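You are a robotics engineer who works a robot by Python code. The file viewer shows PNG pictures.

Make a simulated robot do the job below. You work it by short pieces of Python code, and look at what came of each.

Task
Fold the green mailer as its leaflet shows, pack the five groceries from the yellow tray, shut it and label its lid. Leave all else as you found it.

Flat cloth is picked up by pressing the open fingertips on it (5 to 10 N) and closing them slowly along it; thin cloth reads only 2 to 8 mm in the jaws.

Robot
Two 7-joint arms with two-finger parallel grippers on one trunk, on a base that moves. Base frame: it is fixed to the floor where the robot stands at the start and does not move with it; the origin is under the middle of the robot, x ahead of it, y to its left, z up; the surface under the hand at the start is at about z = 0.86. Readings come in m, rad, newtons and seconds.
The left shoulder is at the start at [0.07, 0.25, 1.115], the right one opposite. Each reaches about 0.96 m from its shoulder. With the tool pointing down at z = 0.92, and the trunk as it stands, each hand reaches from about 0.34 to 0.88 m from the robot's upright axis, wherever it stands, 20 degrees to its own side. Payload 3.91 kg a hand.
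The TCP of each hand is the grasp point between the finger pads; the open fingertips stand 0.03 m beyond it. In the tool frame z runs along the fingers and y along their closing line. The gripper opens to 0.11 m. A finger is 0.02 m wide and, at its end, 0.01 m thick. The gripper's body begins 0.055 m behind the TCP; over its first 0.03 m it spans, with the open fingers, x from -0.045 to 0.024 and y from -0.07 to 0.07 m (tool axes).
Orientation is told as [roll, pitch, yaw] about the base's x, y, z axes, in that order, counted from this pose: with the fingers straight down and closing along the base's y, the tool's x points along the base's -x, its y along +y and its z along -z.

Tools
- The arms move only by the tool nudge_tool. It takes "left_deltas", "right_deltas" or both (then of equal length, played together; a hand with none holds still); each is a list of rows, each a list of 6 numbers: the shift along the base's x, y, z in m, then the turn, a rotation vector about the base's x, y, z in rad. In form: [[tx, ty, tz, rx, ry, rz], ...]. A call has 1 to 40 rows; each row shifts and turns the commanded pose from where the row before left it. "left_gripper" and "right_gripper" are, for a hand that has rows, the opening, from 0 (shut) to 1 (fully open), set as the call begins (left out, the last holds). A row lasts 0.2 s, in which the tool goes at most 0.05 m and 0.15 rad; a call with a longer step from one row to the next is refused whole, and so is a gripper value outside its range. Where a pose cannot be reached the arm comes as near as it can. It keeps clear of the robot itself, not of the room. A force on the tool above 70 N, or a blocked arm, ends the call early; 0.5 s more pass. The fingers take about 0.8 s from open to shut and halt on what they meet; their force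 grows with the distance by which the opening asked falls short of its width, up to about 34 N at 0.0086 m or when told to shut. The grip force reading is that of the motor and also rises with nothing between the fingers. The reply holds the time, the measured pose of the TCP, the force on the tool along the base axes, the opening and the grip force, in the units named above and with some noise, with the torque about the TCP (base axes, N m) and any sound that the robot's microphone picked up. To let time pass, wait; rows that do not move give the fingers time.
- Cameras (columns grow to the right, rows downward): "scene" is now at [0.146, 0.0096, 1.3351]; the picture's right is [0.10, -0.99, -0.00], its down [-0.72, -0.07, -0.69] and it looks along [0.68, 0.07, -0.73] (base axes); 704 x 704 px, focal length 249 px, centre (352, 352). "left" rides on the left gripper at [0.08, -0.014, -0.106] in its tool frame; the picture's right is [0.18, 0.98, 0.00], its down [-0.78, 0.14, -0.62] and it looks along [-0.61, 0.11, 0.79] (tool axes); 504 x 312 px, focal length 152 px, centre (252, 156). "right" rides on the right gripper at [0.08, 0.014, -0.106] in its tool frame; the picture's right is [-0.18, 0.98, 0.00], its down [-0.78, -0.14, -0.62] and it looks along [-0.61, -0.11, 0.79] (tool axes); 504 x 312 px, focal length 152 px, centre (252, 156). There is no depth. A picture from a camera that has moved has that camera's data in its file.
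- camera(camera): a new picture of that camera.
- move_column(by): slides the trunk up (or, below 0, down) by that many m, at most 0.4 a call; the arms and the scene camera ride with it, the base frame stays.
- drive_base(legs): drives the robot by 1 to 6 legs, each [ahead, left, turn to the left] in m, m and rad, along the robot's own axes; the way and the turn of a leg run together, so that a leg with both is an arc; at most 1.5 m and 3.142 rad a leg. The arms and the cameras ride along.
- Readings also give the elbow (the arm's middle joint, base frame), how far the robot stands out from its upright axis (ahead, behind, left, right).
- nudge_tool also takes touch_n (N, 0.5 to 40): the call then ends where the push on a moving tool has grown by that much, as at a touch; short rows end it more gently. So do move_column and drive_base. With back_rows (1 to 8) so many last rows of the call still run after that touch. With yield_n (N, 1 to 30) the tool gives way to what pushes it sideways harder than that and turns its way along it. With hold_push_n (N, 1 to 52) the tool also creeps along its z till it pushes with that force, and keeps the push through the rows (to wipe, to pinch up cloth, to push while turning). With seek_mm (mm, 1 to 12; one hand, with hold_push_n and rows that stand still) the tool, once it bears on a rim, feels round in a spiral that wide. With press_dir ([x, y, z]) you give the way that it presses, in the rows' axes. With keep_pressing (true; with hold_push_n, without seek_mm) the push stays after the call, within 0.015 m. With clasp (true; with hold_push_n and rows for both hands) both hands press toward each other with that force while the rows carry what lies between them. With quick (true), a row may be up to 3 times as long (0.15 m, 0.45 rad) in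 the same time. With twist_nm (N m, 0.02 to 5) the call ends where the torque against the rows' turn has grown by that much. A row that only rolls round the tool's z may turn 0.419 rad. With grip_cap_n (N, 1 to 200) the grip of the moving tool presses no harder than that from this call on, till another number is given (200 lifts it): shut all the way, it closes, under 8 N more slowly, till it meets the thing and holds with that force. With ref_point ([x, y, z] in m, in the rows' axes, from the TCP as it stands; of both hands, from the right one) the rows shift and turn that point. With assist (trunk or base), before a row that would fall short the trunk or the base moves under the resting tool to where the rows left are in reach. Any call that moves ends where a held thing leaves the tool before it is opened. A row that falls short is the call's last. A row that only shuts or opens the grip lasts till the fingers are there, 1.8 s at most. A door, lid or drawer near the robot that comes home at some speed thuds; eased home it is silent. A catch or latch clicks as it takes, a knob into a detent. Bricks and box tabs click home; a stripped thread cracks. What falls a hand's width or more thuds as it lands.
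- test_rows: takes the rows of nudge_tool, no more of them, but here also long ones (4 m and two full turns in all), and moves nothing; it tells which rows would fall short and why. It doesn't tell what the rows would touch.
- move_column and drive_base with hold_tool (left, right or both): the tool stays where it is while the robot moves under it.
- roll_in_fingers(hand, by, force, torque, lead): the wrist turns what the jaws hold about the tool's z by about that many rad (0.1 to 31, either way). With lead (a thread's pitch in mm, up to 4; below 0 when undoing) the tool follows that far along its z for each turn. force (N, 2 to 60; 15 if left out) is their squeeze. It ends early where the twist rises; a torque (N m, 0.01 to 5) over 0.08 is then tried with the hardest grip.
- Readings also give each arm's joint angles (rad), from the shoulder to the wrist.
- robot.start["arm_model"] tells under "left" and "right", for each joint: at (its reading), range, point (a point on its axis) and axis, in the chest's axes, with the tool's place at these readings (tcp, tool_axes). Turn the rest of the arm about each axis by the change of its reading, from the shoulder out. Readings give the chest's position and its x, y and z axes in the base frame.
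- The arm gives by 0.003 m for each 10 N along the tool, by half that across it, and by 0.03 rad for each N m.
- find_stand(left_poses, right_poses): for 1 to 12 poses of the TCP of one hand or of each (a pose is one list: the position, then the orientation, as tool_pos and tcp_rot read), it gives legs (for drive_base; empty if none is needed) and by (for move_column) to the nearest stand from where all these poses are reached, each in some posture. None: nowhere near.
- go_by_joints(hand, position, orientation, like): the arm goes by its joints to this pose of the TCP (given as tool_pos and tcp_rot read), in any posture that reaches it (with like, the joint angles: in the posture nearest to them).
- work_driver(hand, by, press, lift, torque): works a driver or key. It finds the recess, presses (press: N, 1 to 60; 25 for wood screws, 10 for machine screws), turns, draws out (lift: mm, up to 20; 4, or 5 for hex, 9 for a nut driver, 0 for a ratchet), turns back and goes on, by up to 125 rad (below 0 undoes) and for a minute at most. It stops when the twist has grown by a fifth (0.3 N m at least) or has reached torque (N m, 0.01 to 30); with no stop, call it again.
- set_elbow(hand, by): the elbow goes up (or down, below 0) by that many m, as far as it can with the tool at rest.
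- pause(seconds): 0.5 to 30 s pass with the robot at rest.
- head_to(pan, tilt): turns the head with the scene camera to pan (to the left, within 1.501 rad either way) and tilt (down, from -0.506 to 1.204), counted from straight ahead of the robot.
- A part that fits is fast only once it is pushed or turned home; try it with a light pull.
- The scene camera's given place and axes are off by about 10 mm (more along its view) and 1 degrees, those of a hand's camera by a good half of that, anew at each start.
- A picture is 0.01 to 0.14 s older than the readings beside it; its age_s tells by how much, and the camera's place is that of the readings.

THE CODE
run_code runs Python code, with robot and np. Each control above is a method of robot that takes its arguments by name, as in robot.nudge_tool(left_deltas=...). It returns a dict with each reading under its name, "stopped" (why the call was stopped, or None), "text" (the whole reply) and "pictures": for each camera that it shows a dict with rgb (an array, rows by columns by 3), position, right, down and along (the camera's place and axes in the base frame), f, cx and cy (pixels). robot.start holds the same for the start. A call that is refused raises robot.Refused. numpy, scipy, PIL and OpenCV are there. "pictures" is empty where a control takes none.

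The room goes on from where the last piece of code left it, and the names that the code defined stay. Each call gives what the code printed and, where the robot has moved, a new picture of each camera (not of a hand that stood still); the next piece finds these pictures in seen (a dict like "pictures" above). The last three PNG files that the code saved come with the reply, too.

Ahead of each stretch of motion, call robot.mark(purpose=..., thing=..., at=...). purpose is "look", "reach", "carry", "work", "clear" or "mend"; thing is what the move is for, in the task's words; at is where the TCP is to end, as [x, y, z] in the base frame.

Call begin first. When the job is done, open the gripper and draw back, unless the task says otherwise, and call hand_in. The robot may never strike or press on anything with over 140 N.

Request:
begin()

```text
The code runs in /workdir/runs/start0.
t: 0.0
left_tool_pos: [0.5323, 0.1938, 1.0218]
left_tcp_rot: [0.0, 0.003, 0.0]
left_ft_force: [-0.6, -0.1, 0.3]
left_torque: [-0.02, 0.03, -0.01]
left_gripper_width: 0.1101
left_finger_force: 0.1
left_joint angles: [1.466, 0.749, -1.166, 1.93, 1.614, -1.909, 1.175]
left_elbow: [0.3784, 0.5114, 1.0897]
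right_tool_pos: [0.68, -0.1834, 1.0101]
right_tcp_rot: [0.001, 0.002, 0.001]
right_ft_force: [-0.4, 0.3, -0.2]
right_torque: [0.04, 0.0, -0.04]
right_gripper_width: 0.11
right_finger_force: 0.2
right_joint angles: [1.527, 0.538, -1.265, 1.405, -1.66, 1.841, -2.292]
right_elbow: [0.4261, -0.4375, 1.1045]
trunk travel left (down, up): [-0.55, 0.39]
robot x, y, heading: [0.0019, 0.0014, -0.001]
stands out: [0.734, 0.29, 0.589, 0.521]
chest position: [0.0053, 0.0013, 1.1138]
chest axes: [[1.0, 0.0, -0.0044], [0.0, 1.0, -0.0002], [0.0044, 0.0002, 1.0]]
head pan, tilt: [0.103, 0.81]
at 0 s; pictures: scene, right, left
```

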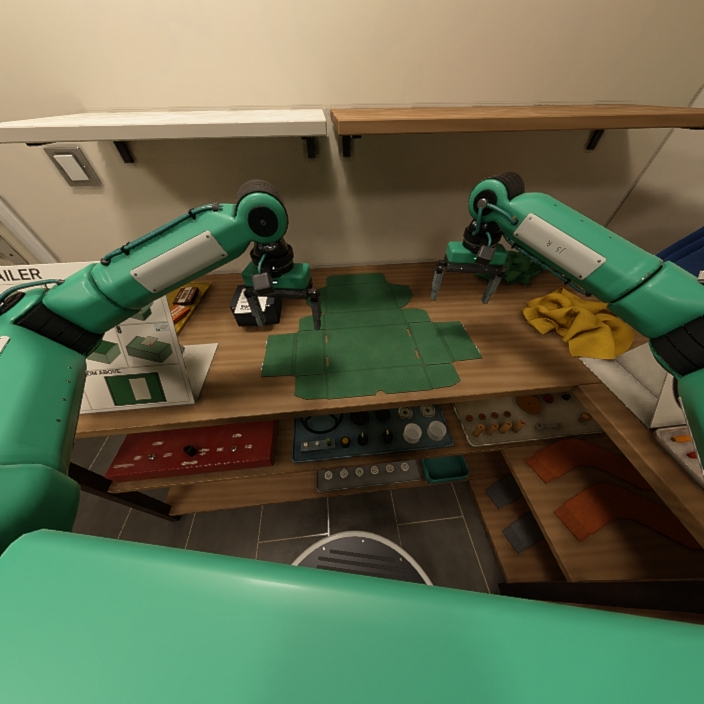

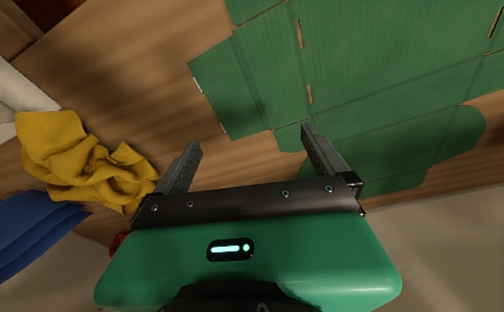

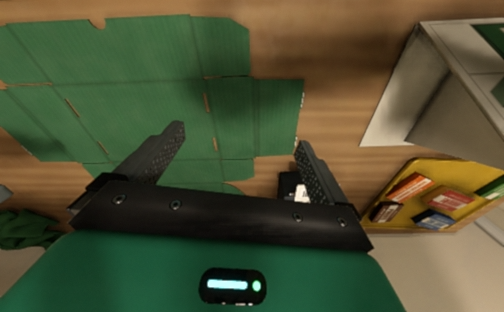

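```python
from PIL import Image
import cv2, json
print(robot.start.keys())
for k,v in robot.start.items():
    if k not in('pictures','text'): print(k,v)
for k,p in robot.start['pictures'].items():
    print(k,{a:b for a,b in p.items() if a!='rgb'})
def crop(p,x0,y0,x1,y1,s,name):
    rgb=p['rgb'] if isinstance(p,dict) else p
    im=Image.fromarray(np.asarray(rgb).astype(np.uint8)).crop((x0,y0,x1,y1)).resize((int((x1-x0)*s),int((y1-y0)*s)),Image.LANCZOS)
    im.save(name)
S0=robot.start['pictures']['scene']
crop(S0,0,240,240,430,5,'a.png')
crop(S0,220,250,500,420,4.5,'b.png')
crop(robot.start['pictures']['left'],252,0,504,312,4,'c.png')
```

```text
dict_keys(['stopped', 'text', 't', 'left_tool_pos', 'left_tcp_rot', 'left_ft_force', 'left_torque', 'left_gripper_width', 'left_finger_force', 'left_joint angles', 'left_elbow', 'right_tool_pos', 'right_tcp_rot', 'right_ft_force', 'right_torque', 'right_gripper_width', 'right_finger_force', 'right_joint angles', 'right_elbow', 'trunk travel left (down, up)', 'robot x, y, heading', 'stands out', 'chest position', 'chest axes', 'head pan, tilt', 'pictures', 'arm_model'])
stopped None
t 0.0
left_tool_pos [0.5323, 0.1938, 1.0218]
left_tcp_rot [0.0, 0.003, 0.0]
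left_ft_force [-0.6, -0.1, 0.3]
left_torque [-0.02, 0.03, -0.01]
left_gripper_width 0.1101
left_finger_force 0.1
left_joint angles [1.466, 0.749, -1.166, 1.93, 1.614, -1.909, 1.175]
left_elbow [0.3784, 0.5114, 1.0897]
right_tool_pos [0.68, -0.1834, 1.0101]
right_tcp_rot [0.001, 0.002, 0.001]
right_ft_force [-0.4, 0.3, -0.2]
right_torque [0.04, 0.0, -0.04]
right_gripper_width 0.11
right_finger_force 0.2
right_joint angles [1.527, 0.538, -1.265, 1.405, -1.66, 1.841, -2.292]
right_elbow [0.4261, -0.4375, 1.1045]
trunk travel left (down, up) [-0.55, 0.39]
robot x, y, heading [0.0019, 0.0014, -0.001]
stands out [0.734, 0.29, 0.589, 0.521]
chest position [0.0053, 0.0013, 1.1138]
chest axes [[1.0, 0.0, -0.0044], [0.0, 1.0, -0.0002], [0.0044, 0.0002, 1.0]]
head pan, tilt [0.103, 0.81]
arm_model {'left': {'at': [1.46643, 0.74787, -1.16588, 1.93068, 1.61373, -1.90887, 1.1753], 'range': [[-1.15192, 2.96706], [-0.40143, 2.56563], [-2.56563, 2.56563], [0.03491, 2.51327], [-2.86234, 2.86234], [-2.00713, 2.00713], [-3.00197, 3.00197]], 'point': [[0.0651, 0.1742, 0.0007], [0.0651, 0.2498, 0.0007], [0.1526, 0.3314, -0.0081], [0.3701, 0.5083, -0.0219], [0.4313, 0.4133, 0.0186], [0.5223, 0.1943, 0.1026], [0.5228, 0.1944, 0.0476]], 'axis': [[0.0, -1.0, -0.0002], [0.0998, -0.0002, 0.995], [-0.7295, -0.6801, 0.073], [0.1749, -0.2886, -0.9413], [-0.362, 0.8703, -0.3341], [-0.9223, -0.3864, -0.0074], [-0.0078, -0.0004, 1.0]], 'slides': [False, False, False, False, False, False, False], 'tcp': [0.5238, 0.1944, -0.0874], 'tool_axes': [[-1.0, -0.0013, -0.0078], [-0.0013, 1.0, 0.0004], [0.0078, 0.0004, -1.0]]}, 'right': {'at': [1.52664, 0.53686, -1.26467, 1.40499, -1.66033, 1.8415, -2.29179], 'range': [[-1.15192, 2.96706], [-0.40143, 2.56563], [-2.56563, 2.56563], [0.03491, 2.51327], [-2.86234, 2.86234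], [-2.00713, 2.00713], [-3.00197, 3.00197]], 'point': [[0.0651, -0.1746, 0.0006], [0.0651, -0.2502, 0.0006], [0.1681, -0.3116, -0.0035], [0.4185, -0.4384, -0.0075], [0.5089, -0.3655, 0.0232], [0.6684, -0.1835, 0.0917], [0.6688, -0.1834, 0.0367]], 'axis': [[0.0, -1.0, -0.0002], [-0.0397, 0.0002, -0.9992], [0.8586, -0.5115, -0.0342], [-0.1162, -0.2592, 0.9588], [0.6341, 0.7237, 0.2724], [-0.751, 0.6602, -0.0058], [0.0078, 0.0001, -1.0]], 'slides': [False, False, False, False, False, False, False], 'tcp': [0.6699, -0.1834, -0.0983], 'tool_axes': [[-1.0, 0.0001, -0.0078], [0.0001, 1.0, 0.0001], [0.0078, 0.0001, -1.0]]}}
scene {'position': array([0.146 , 0.0096, 1.3351]), 'right': array([ 1.028e-01, -9.947e-01, -3.000e-04]), 'down': array([-0.7234, -0.0746, -0.6864]), 'along': array([ 0.6827,  0.0708, -0.7272]), 'f': 248.6, 'cx': 352.0, 'cy': 352.0, 'age_s': 0.023}
right {'position': array([ 0.5996, -0.1683,  1.116 ]), 'right': array([ 1.771e-01,  9.842e-01, -5.000e-04]), 'down': array([ 0.7769, -0.1394,  0.614 ]), 'along': array([ 0.6042, -0.1091, -0.7894]), 'f': 152.2, 'cx': 252.0, 'cy': 156.0, 'age_s': 0.023}
left {'position': array([0.4519, 0.1795, 1.1292]), 'right': array([-1.814e-01,  9.835e-01,  3.000e-04]), 'down': array([0.7756, 0.1429, 0.6148]), 'along': array([ 0.6046,  0.1118, -0.7886]), 'f': 152.2, 'cx': 252.0, 'cy': 156.0, 'age_s': 0.045}
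at 0 s; pictures: a.png, b.png, c.png
```

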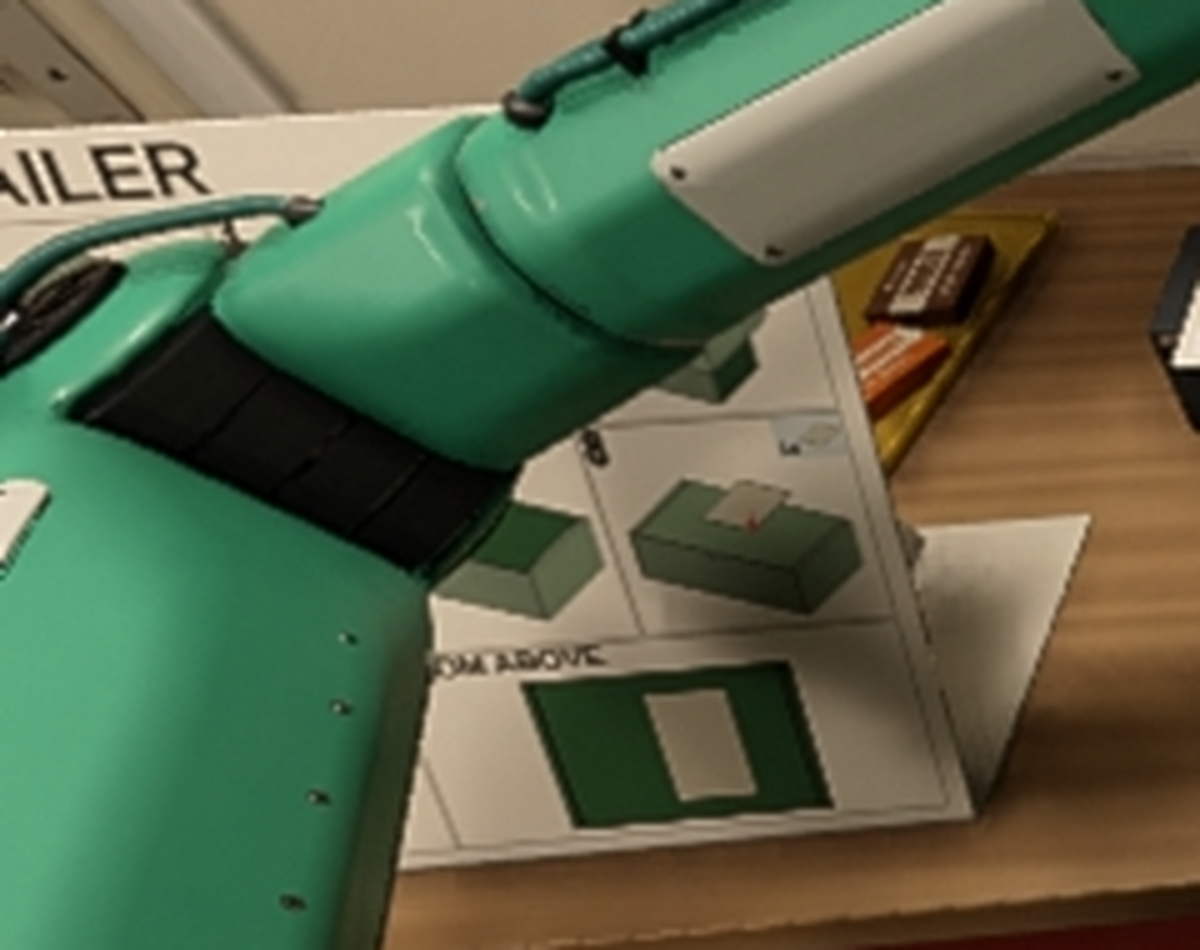

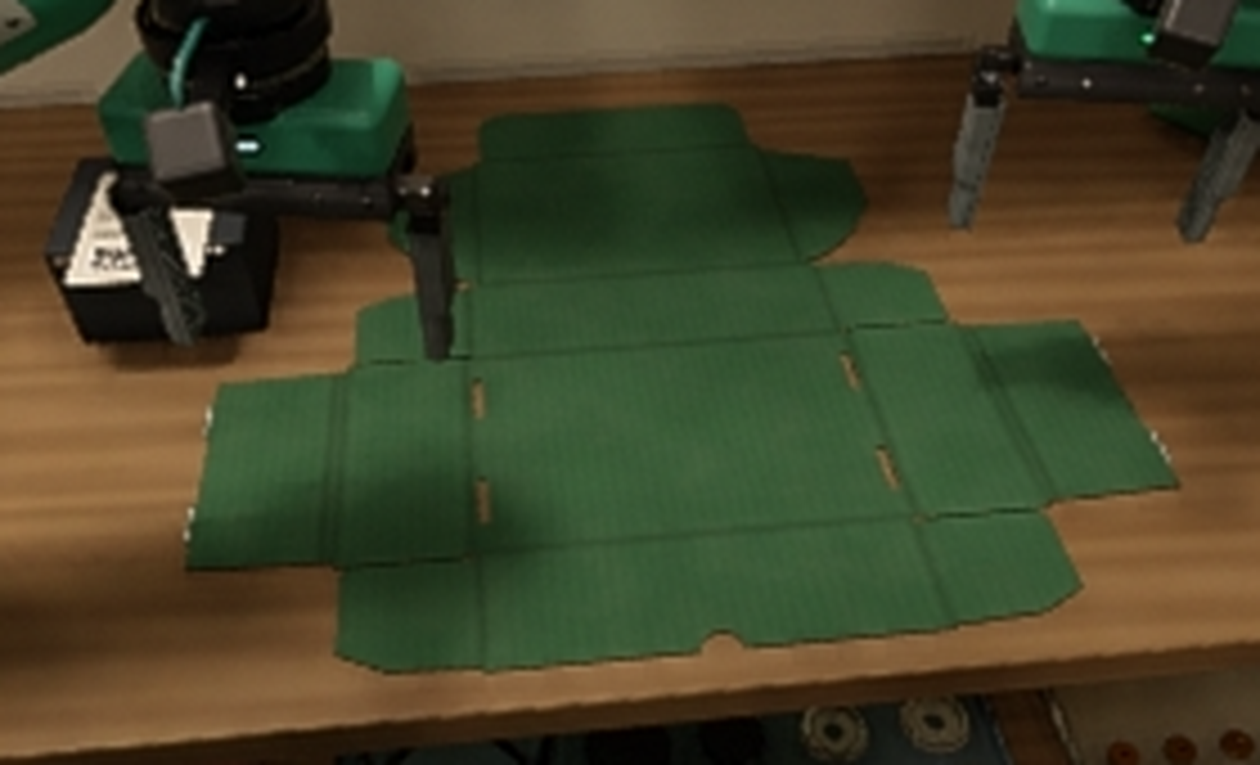

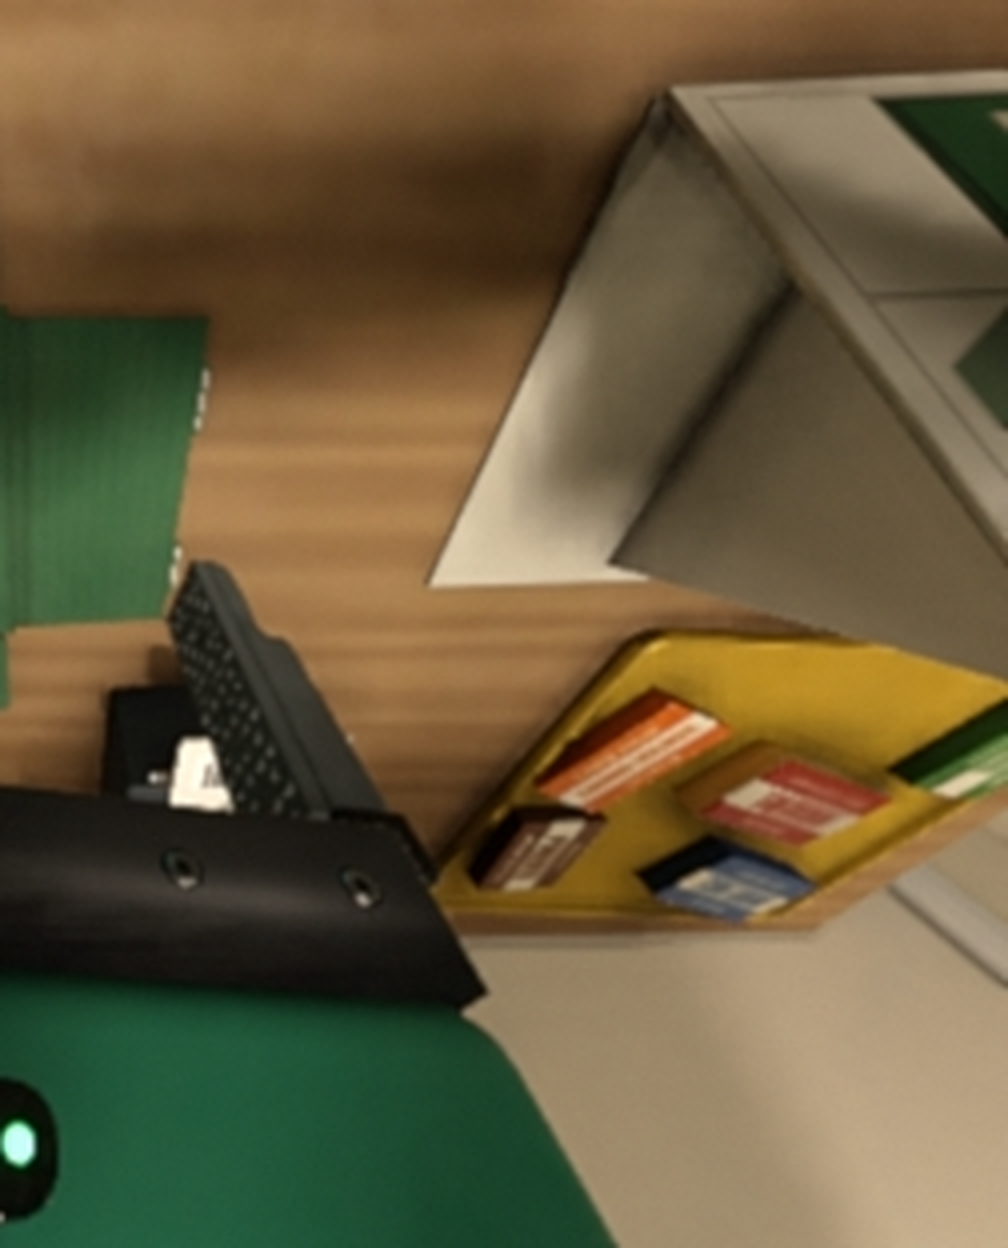

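```python
def ray(p,u,v):
    d=np.array(p['along'])+np.array(p['right'])*(u-p['cx'])/p['f']+np.array(p['down'])*(v-p['cy'])/p['f']
    return d/np.linalg.norm(d)
def onz(p,u,v,z=0.86):
    d=ray(p,u,v); o=np.array(p['position']); return o+d*(z-o[2])/d[2]
def proj(p,X):
    d=np.array(X)-np.array(p['position']); z=d@np.array(p['along'])
    return np.array([p['cx']+p['f']*(d@np.array(p['right']))/z, p['cy']+p['f']*(d@np.array(p['down']))/z])
def ortho(p,x0,x1,y0,y1,z=0.86,res=0.0006,name=None,grid=0.05):
    # image: up = +x, left = +y
    H=int((x1-x0)/res);W=int((y1-y0)/res)
    xs=x1-(np.arange(H)+.5)*res; ys=y1-(np.arange(W)+.5)*res
    X,Y=np.meshgrid(xs,ys,indexing='ij')
    D=np.stack([X,Y,np.full_like(X,z)],-1)-np.array(p['position'])
    zz=D@np.array(p['along']); 
    u=p['cx']+p['f']*(D@np.array(p['right']))/zz; v=p['cy']+p['f']*(D@np.array(p['down']))/zz
    u[zz<=0]=-10
    im=cv2.remap(np.asarray(p['rgb']).astype(np.uint8),(u-0.5).astype(np.float32),(v-0.5).astype(np.float32),cv2.INTER_CUBIC)
    im=np.ascontiguousarray(im)
    if grid:
        for gx in np.arange(np.ceil(x0/grid)*grid,x1,grid):
            r=int((x1-gx)/res); 
            cv2.line(im,(0,r),(12,r),(255,255,0),1); cv2.putText(im,f'{gx:.2f}',(14,r+4),cv2.FONT_HERSHEY_SIMPLEX,0.4,(255,255,0),1)
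            for gy in np.arange(np.ceil(y0/grid)*grid,y1,grid):
                c=int((y1-gy)/res); cv2.drawMarker(im,(c,r),(255,255,0),cv2.MARKER_CROSS,5,1)
        for gy in np.arange(np.ceil(y0/grid)*grid,y1,grid):
            c=int((y1-gy)/res); cv2.line(im,(c,0),(c,12),(255,255,0),1); cv2.putText(im,f'{gy:.2f}',(c-15,24),cv2.FONT_HERSHEY_SIMPLEX,0.4,(255,255,0),1)
    if name: Image.fromarray(im).save(name)
    return im
P0=robot.start['pictures']
ortho(P0['scene'],0.38,1.05,-0.35,0.45,name='a.png',res=0.0007)
ortho(P0['right'],0.38,1.05,-0.35,0.45,name='b.png',res=0.0007)
ortho(P0['left'],0.38,1.05,-0.15,0.85,name='c.png',res=0.0008)
```

```text
at 0 s; pictures: a.png, b.png, c.png
```

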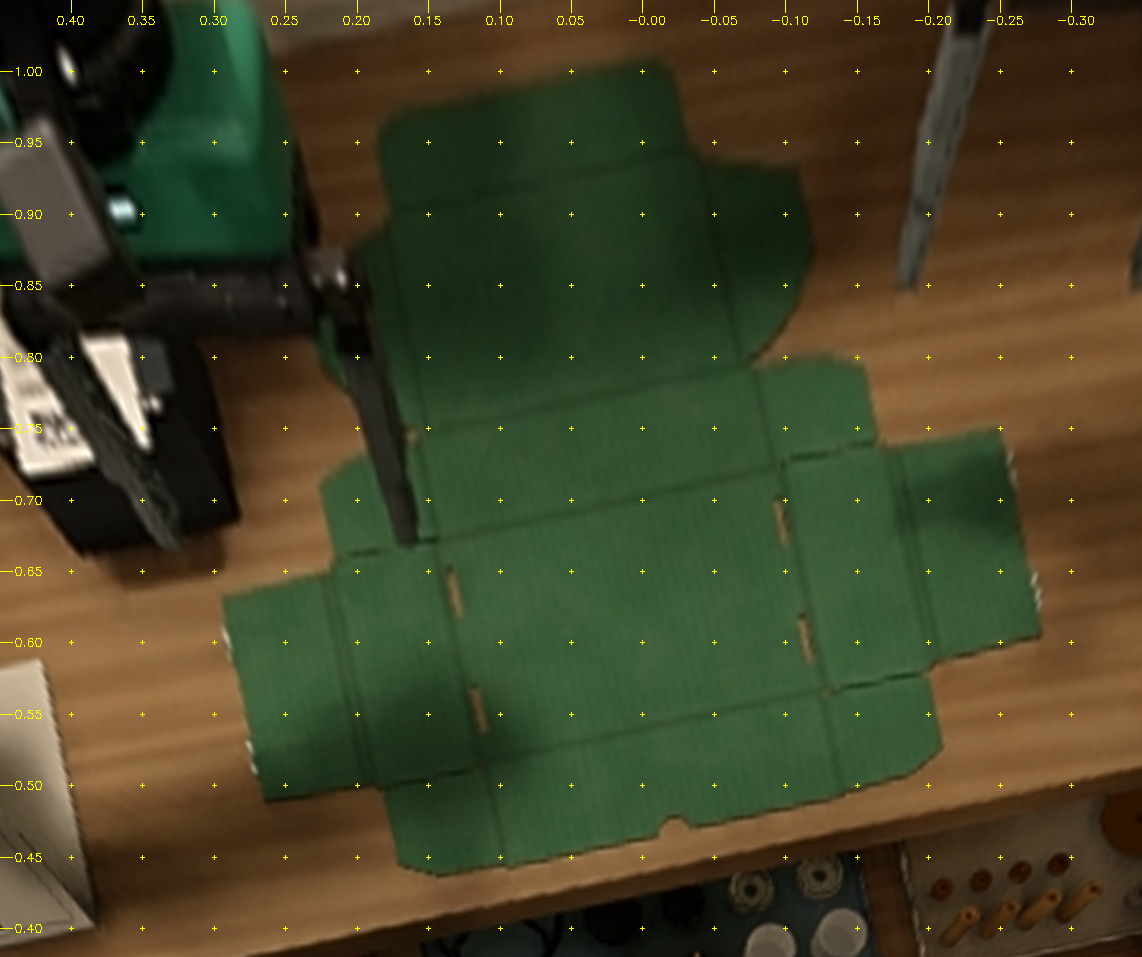

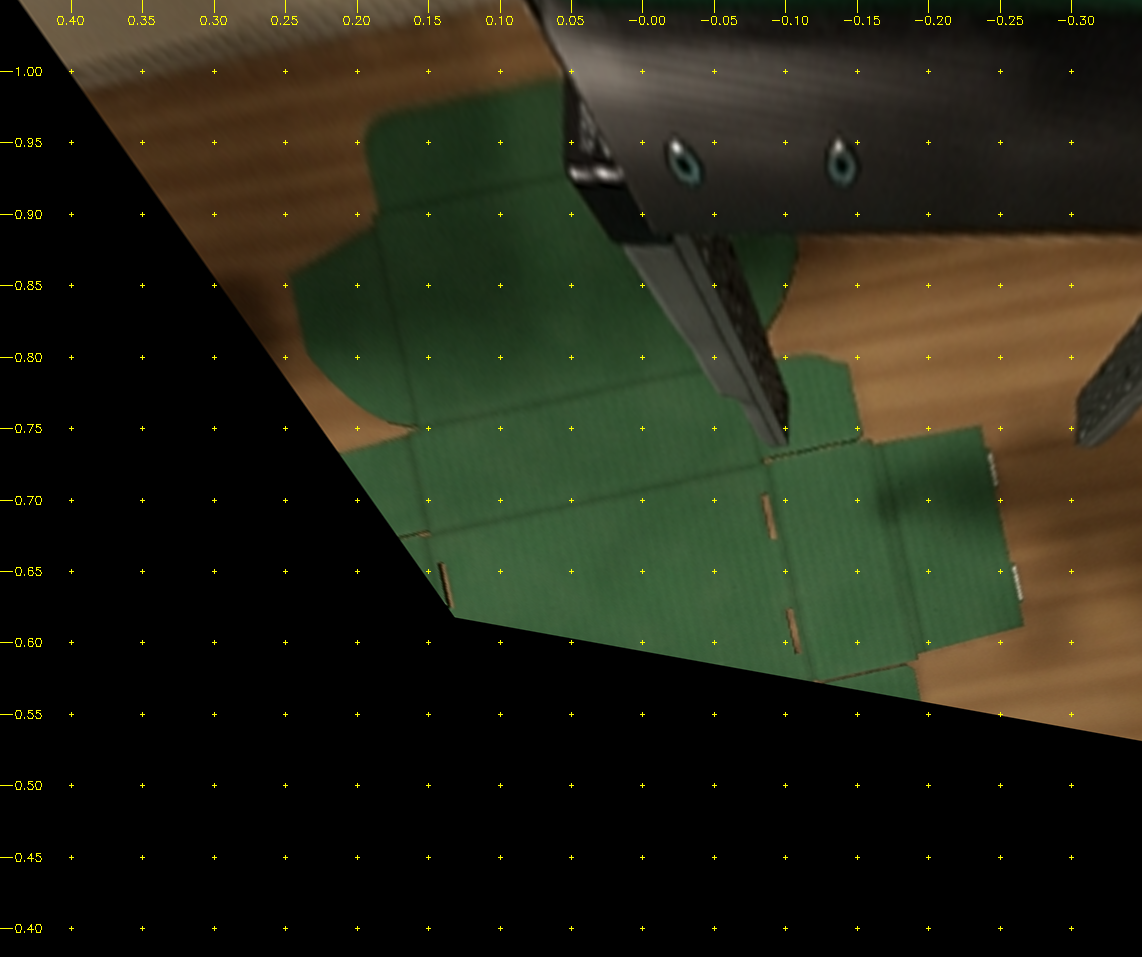

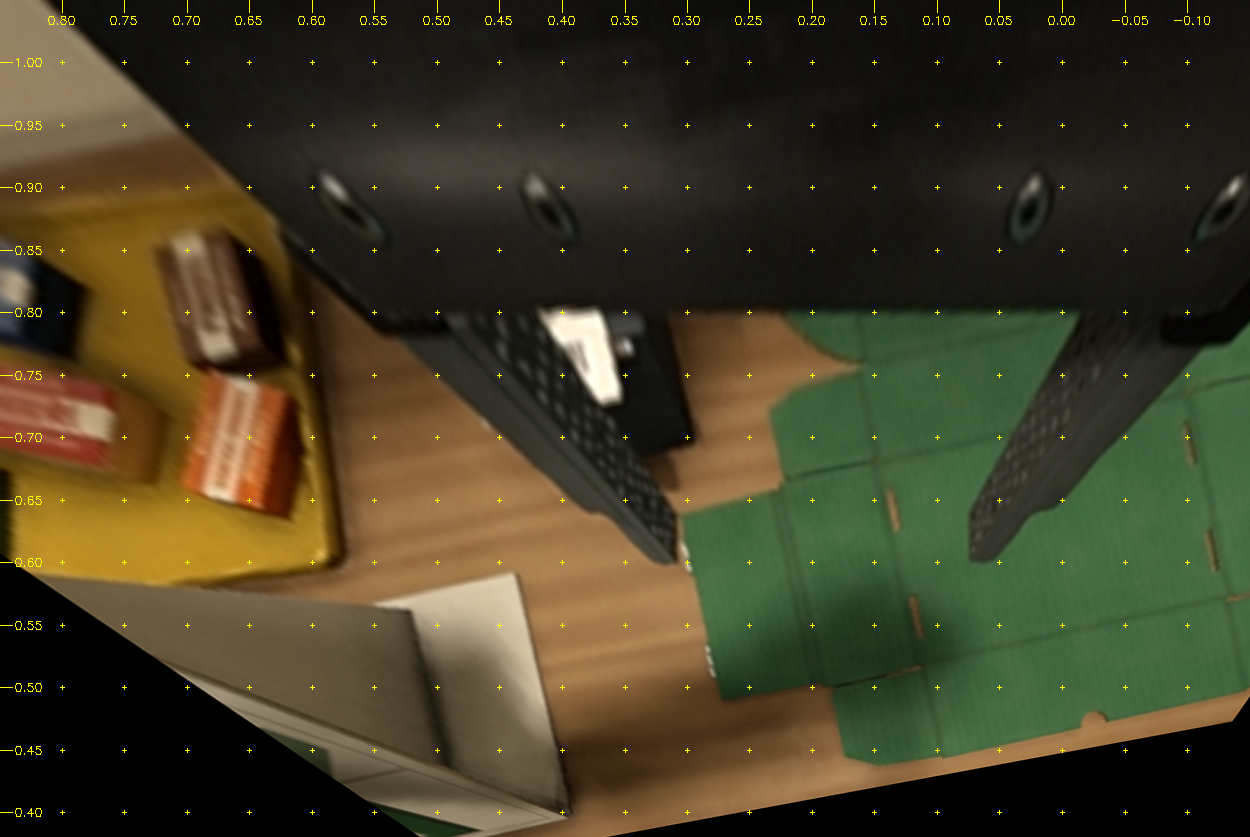

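```python
from scipy.spatial.transform import Rotation as Rot
from scipy.optimize import least_squares
AM=robot.start['arm_model']
R0=np.diag([-1.,1,-1])
def rot_of(rpy): return Rot.from_euler('xyz',rpy).as_matrix()@R0
def rpy_of(R): return Rot.from_matrix(R@R0.T).as_euler('xyz')
st=robot.start
def fk(hand,q,s=None):
    s=s or st
    m=AM[hand]; R=np.eye(3); t=np.zeros(3); pts=[]
    for i in range(7):
        p=np.array(m['point'][i]); a=np.array(m['axis'][i]); a=a/np.linalg.norm(a)
        pts.append(R@p+t)
        Ri=Rot.from_rotvec(a*(q[i]-m['at'][i])).as_matrix()
        t=t+R@(p-Ri@p); R=R@Ri
    tcp=R@np.array(m['tcp'])+t; Rt=R@np.array(m['tool_axes']).T
    C=np.array(s['chest axes']).T; c=np.array(s['chest position'])
    return C@tcp+c, C@Rt, np.array([C@p+c for p in pts])
for h in('left','right'):
    p,R,pts=fk(h,st[h+'_joint angles']); print(p,rpy_of(R)); print(pts.round(3))
def ik(hand,p,R,q0,elbow_z=None,s=None):
    rg=np.array(AM[hand]['range'])
    def f(q):
        pp,RR,pts=fk(hand,q,s)
        r=[*(pp-p)*10,*Rot.from_matrix(RR@R.T).as_rotvec()*3,*(q-q0)*0.003]
        if elbow_z is not None: r.append((pts[3][2]-elbow_z)*0.3)
        return r
    o=least_squares(f,np.clip(q0,rg[:,0]+1e-3,rg[:,1]-1e-3),bounds=(rg[:,0],rg[:,1]))
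    return o.x
q=np.array(st['left_joint angles']); p,R,_=fk('left',q)
for ez in np.arange(1.1,1.5,0.04):
    q=ik('left',p,R,q,ez); pp,RR,pts=fk('left',q); print(round(ez,2),q.round(2),pts[3].round(3),np.linalg.norm(pp-p).round(4))
# leaflet corners
print(onz(S0,194.5,403.5),onz(S0,218,343))
```

```text
[0.52886451 0.19630678 1.02381667] [ 0.00031432 -0.0024069   0.00266508]
[[0.07  0.176 1.114]
 [0.07  0.251 1.114]
 [0.158 0.333 1.105]
 [0.375 0.51  1.09 ]
 [0.437 0.415 1.13 ]
 [0.528 0.196 1.214]
 [0.529 0.196 1.159]]
[ 0.67487694 -0.18272078  1.01268289] [ 0.0001501  -0.00368497 -0.00091679]
[[ 0.07  -0.173  1.114]
 [ 0.07  -0.249  1.114]
 [ 0.173 -0.31   1.11 ]
 [ 0.424 -0.438  1.105]
 [ 0.514 -0.365  1.135]
 [ 0.674 -0.183  1.203]
 [ 0.674 -0.183  1.148]]
1.1 [ 1.5   0.76 -1.21  1.93  1.63 -1.88  1.17] [0.373 0.513 1.1  ] 0.0
1.14 [ 1.65  0.79 -1.4   1.93  1.7  -1.76  1.16] [0.365 0.521 1.14 ] 0.0
1.18 [ 1.8   0.8  -1.59  1.93  1.77 -1.65  1.14] [0.357 0.523 1.18 ] 0.0
1.22 [ 1.95  0.78 -1.78  1.93  1.84 -1.54  1.12] [0.348 0.52  1.22 ] 0.0
1.26 [ 2.09  0.75 -1.96  1.93  1.92 -1.43  1.08] [0.338 0.511 1.26 ] 0.0
1.3 [ 2.23  0.7  -2.14  1.93  2.   -1.31  1.03] [0.328 0.495 1.3  ] 0.0
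1.34 [ 2.35  0.62 -2.31  1.93  2.1  -1.19  0.97] [0.316 0.473 1.34 ] 0.0
1.38 [ 2.47  0.52 -2.48  1.93  2.24 -1.07  0.88] [0.304 0.439 1.38 ] 0.0
1.42 [ 2.52  0.46 -2.57  1.93  2.32 -1.01  0.81] [0.297 0.418 1.399] 0.0
1.46 [ 2.52  0.46 -2.57  1.93  2.32 -1.01  0.81] [0.297 0.418 1.399] 0.0
[0.4016473  0.38430822 0.86      ] [0.58814235 0.42209682 0.86      ]
at 0 s; pictures: none, as the robot has not moved
```

```python
def show(r,keys=('t','stopped')):
    print(r['text'])
robot.mark(purpose='look',thing='leaflet',at=st['left_tool_pos'])
r=robot.set_elbow(hand='left',by=0.27); show(r)
r=robot.head_to(pan=0.36,tilt=0.72); 
st=r
S1=robot.camera(camera='scene')['pictures']['scene']
crop(S1,0,200,300,480,4.5,'a.png')
```

```text
t: 2.1
left_tool_pos: [0.5322, 0.1934, 1.0221]
left_tcp_rot: [0.0, 0.003, 0.0]
left_ft_force: [-0.2, -0.2, -0.1]
left_torque: [0.05, -0.01, 0.02]
left_gripper_width: 0.1101
left_finger_force: 0.1
left_joint angles: [2.417, 0.571, -2.405, 1.929, 2.173, -1.129, 0.92]
left_elbow: [0.3072, 0.4558, 1.3606]
right_tool_pos: [0.6799, -0.1833, 1.0106]
right_tcp_rot: [0.001, 0.002, 0.001]
right_ft_force: [-0.8, 0.0, -0.5]
right_torque: [-0.01, 0.0, 0.0]
right_gripper_width: 0.11
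right_finger_force: 0.0
right_joint angles: [1.527, 0.536, -1.265, 1.401, -1.66, 1.843, -2.293]
right_elbow: [0.4255, -0.4382, 1.1076]
trunk travel left (down, up): [-0.55, 0.39]
robot x, y, heading: [0.0019, 0.0014, -0.001]
stands out: [0.734, 0.29, 0.538, 0.522]
chest position: [0.0041, -0.001, 1.1139]
chest axes: [[1.0, 0.0, -0.0039], [0.0, 1.0, 0.0007], [0.0039, -0.0007, 1.0]]
head pan, tilt: [0.103, 0.81]
at 3 s; pictures: scene, a.png
```

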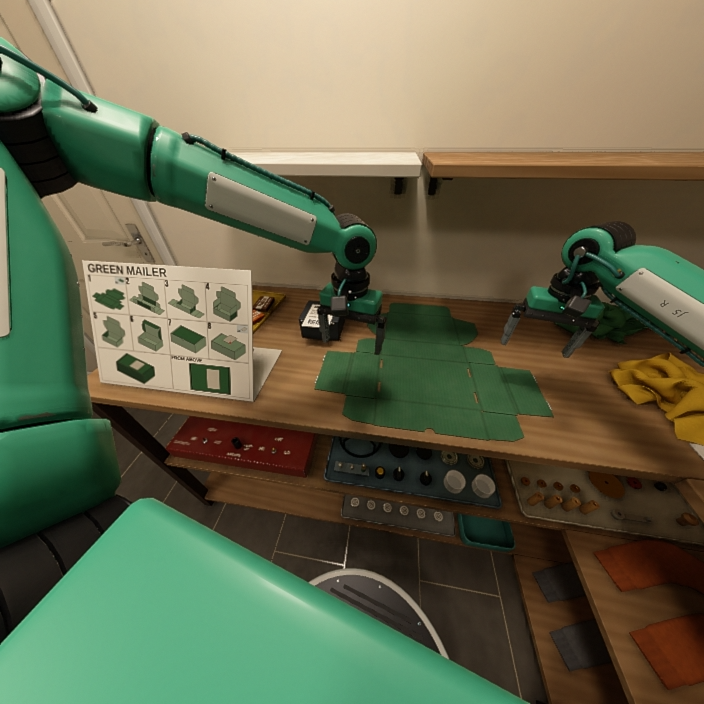

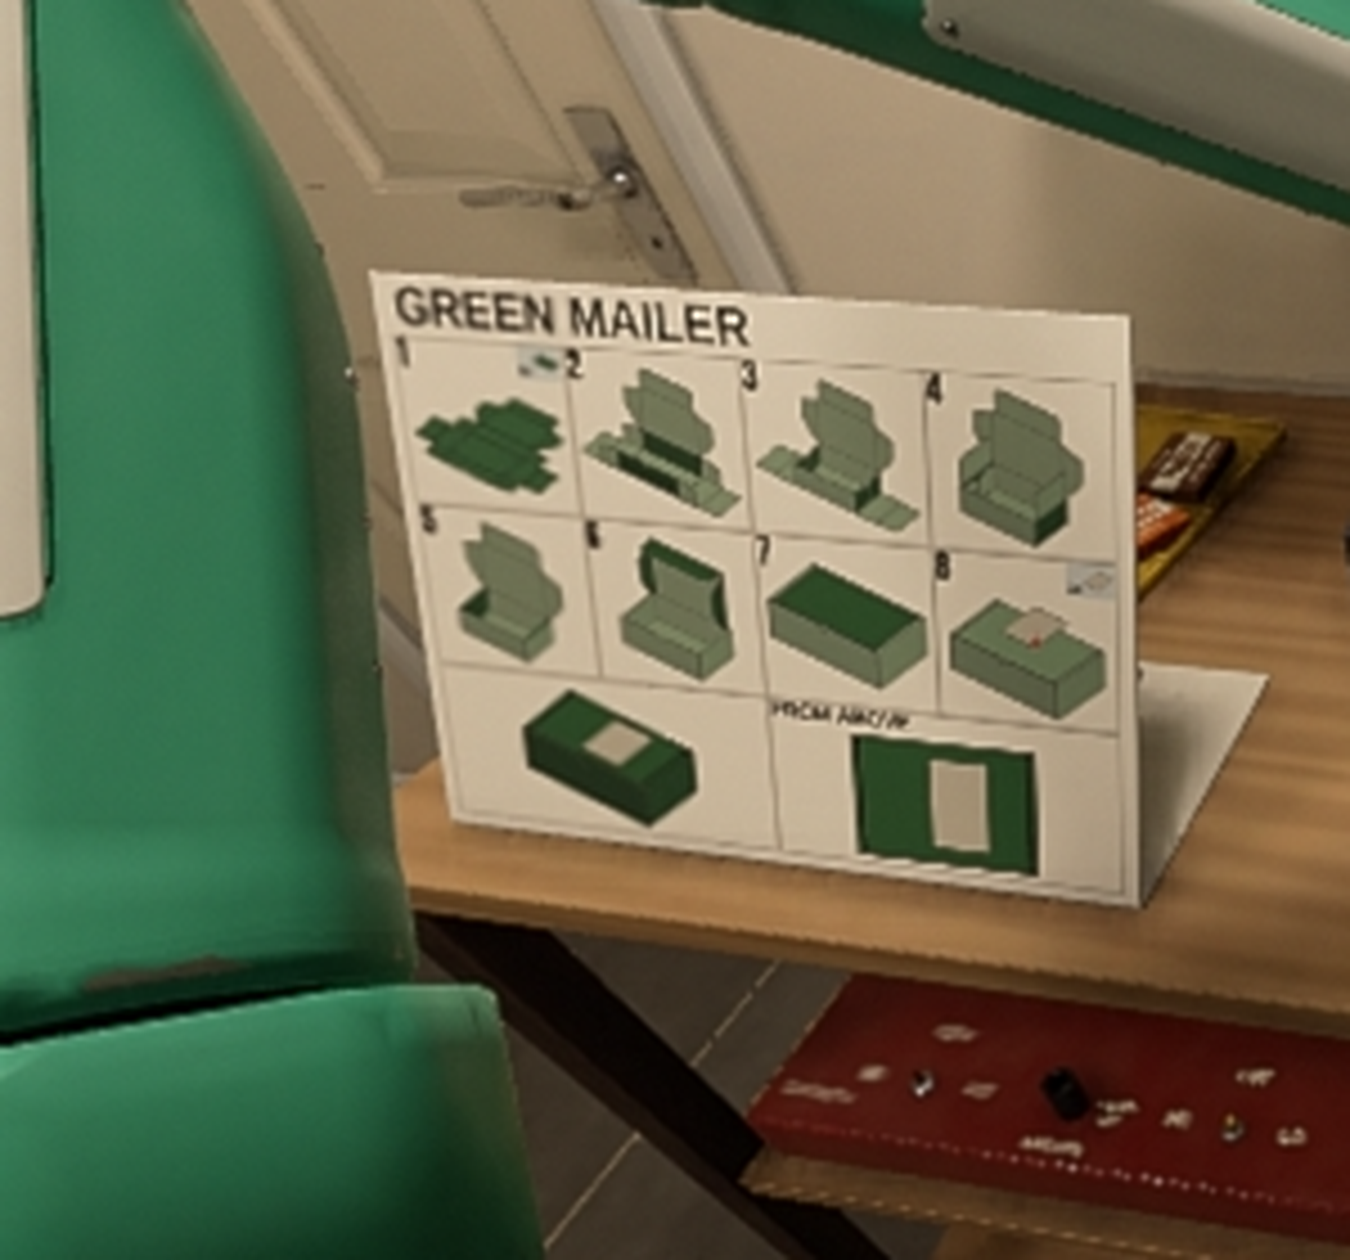

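```python
def snap(cam,n=1):
    ps=[robot.camera(camera=cam)['pictures'][cam] for _ in range(n)]
    p=dict(ps[-1]); p['rgb']=np.clip(np.mean([np.asarray(q['rgb']).astype(float) for q in ps],0)+.5,0,255).astype(np.uint8)
    return p
S1=snap('scene',6)
src=np.float32([[370/4.5,200+270/4.5],[1130/4.5,200+316/4.5],[1140/4.5,200+907/4.5],[452/4.5,200+820/4.5]])-0.5
dst=np.float32([[0,0],[1400,0],[1400,1100],[0,1100]])
Hm=cv2.getPerspectiveTransform(src,dst)
im=cv2.warpPerspective(S1['rgb'],Hm,(1400,1100),flags=cv2.INTER_LANCZOS4); Image.fromarray(im).save('a.png')
crop(S1,290,280,570,450,5,'b.png')
print(onz(S1,1140/4.5,200+907/4.5),onz(S1,452/4.5,200+820/4.5))
print({a:b for a,b in S1.items() if a!='rgb'})
```

```text
[0.40556894 0.38423376 0.86      ] [0.31840521 0.79287847 0.86      ]
{'position': array([0.1451, 0.0336, 1.3428]), 'right': array([ 0.3512, -0.9363, -0.0014]), 'down': array([-0.6208, -0.2318, -0.7489]), 'along': array([ 0.7009,  0.2639, -0.6627]), 'f': 248.6, 'cx': 352.0, 'cy': 352.0, 'age_s': 0.043}
at 3 s; pictures: a.png, b.png
```

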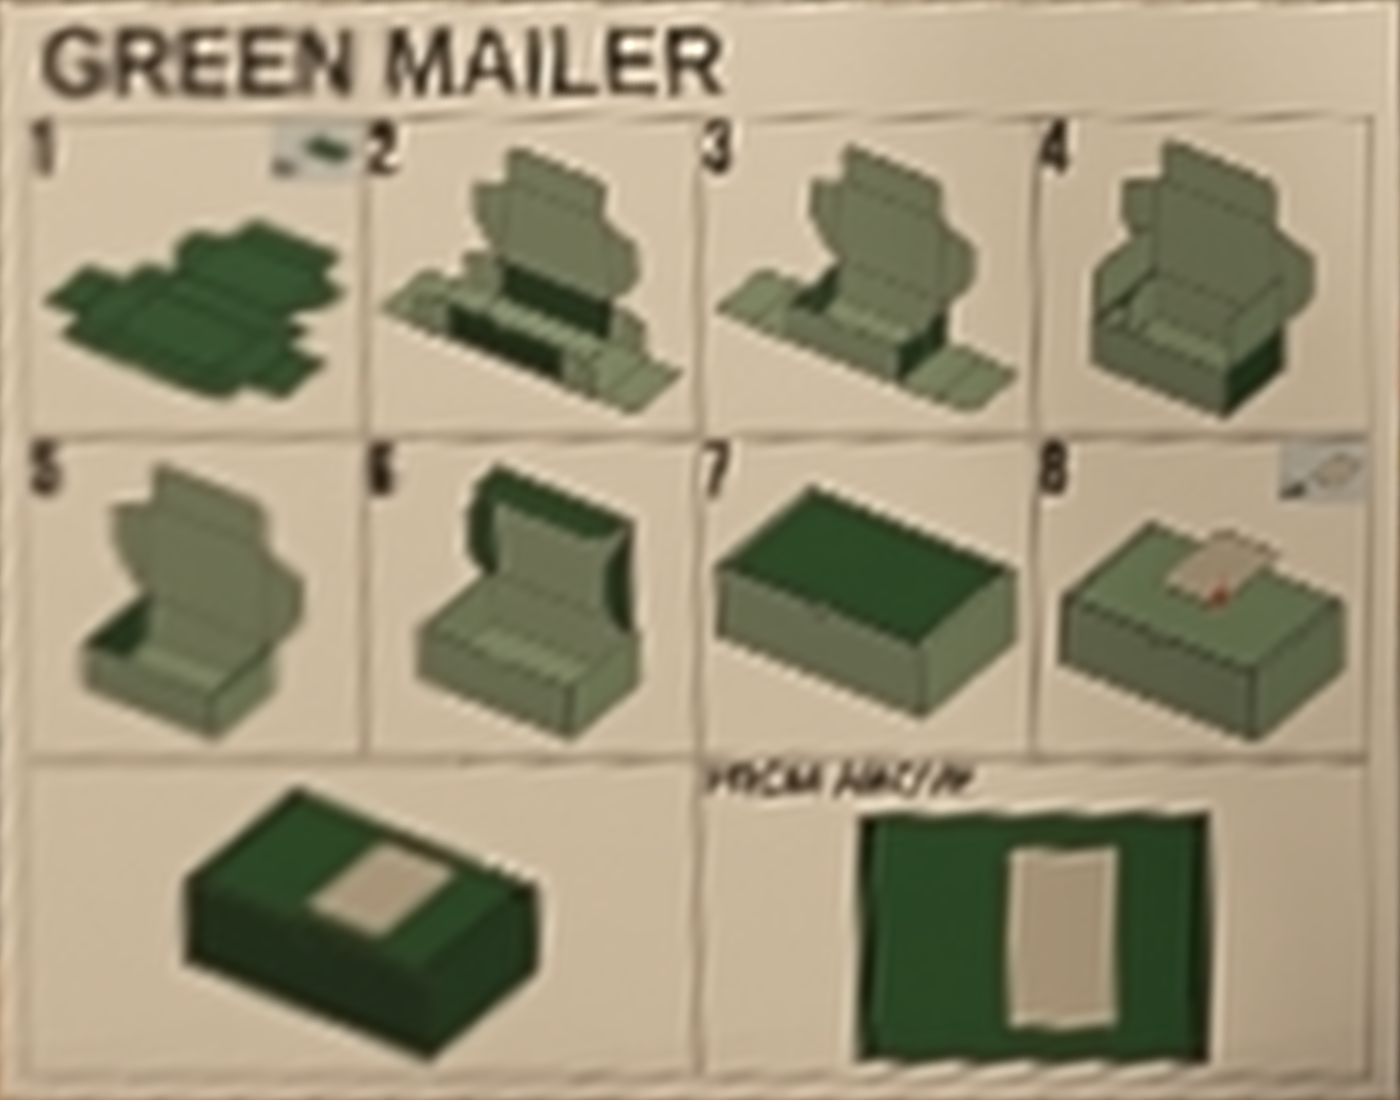

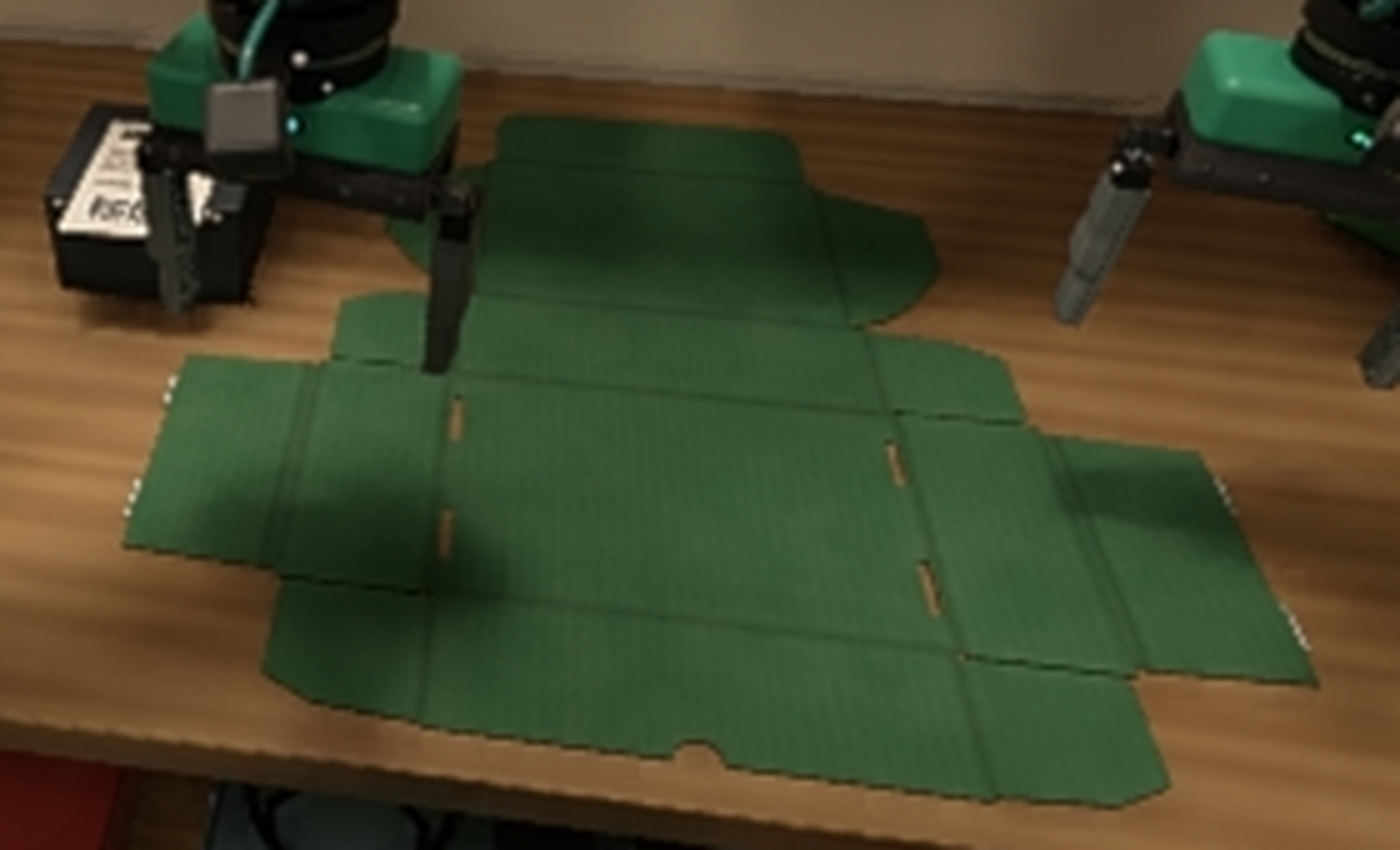

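```python
R1=snap('right',6); L1=snap('left',6)
crop(R1,170,0,400,170,6,'a.png')
crop(L1,0,0,330,200,4.4,'b.png')
ortho(S1,0.40,1.03,-0.32,0.45,name='c.png',res=0.0006,z=0.863)
print({a:b for a,b in R1.items() if a!='rgb'})
```

```text
{'position': array([ 0.5999, -0.1683,  1.1161]), 'right': array([ 1.771e-01,  9.842e-01, -8.000e-04]), 'down': array([ 0.7775, -0.1393,  0.6132]), 'along': array([ 0.6034, -0.1092, -0.79  ]), 'f': 152.2, 'cx': 252.0, 'cy': 156.0, 'age_s': 0.043}
at 3 s; pictures: a.png, b.png, c.png
```

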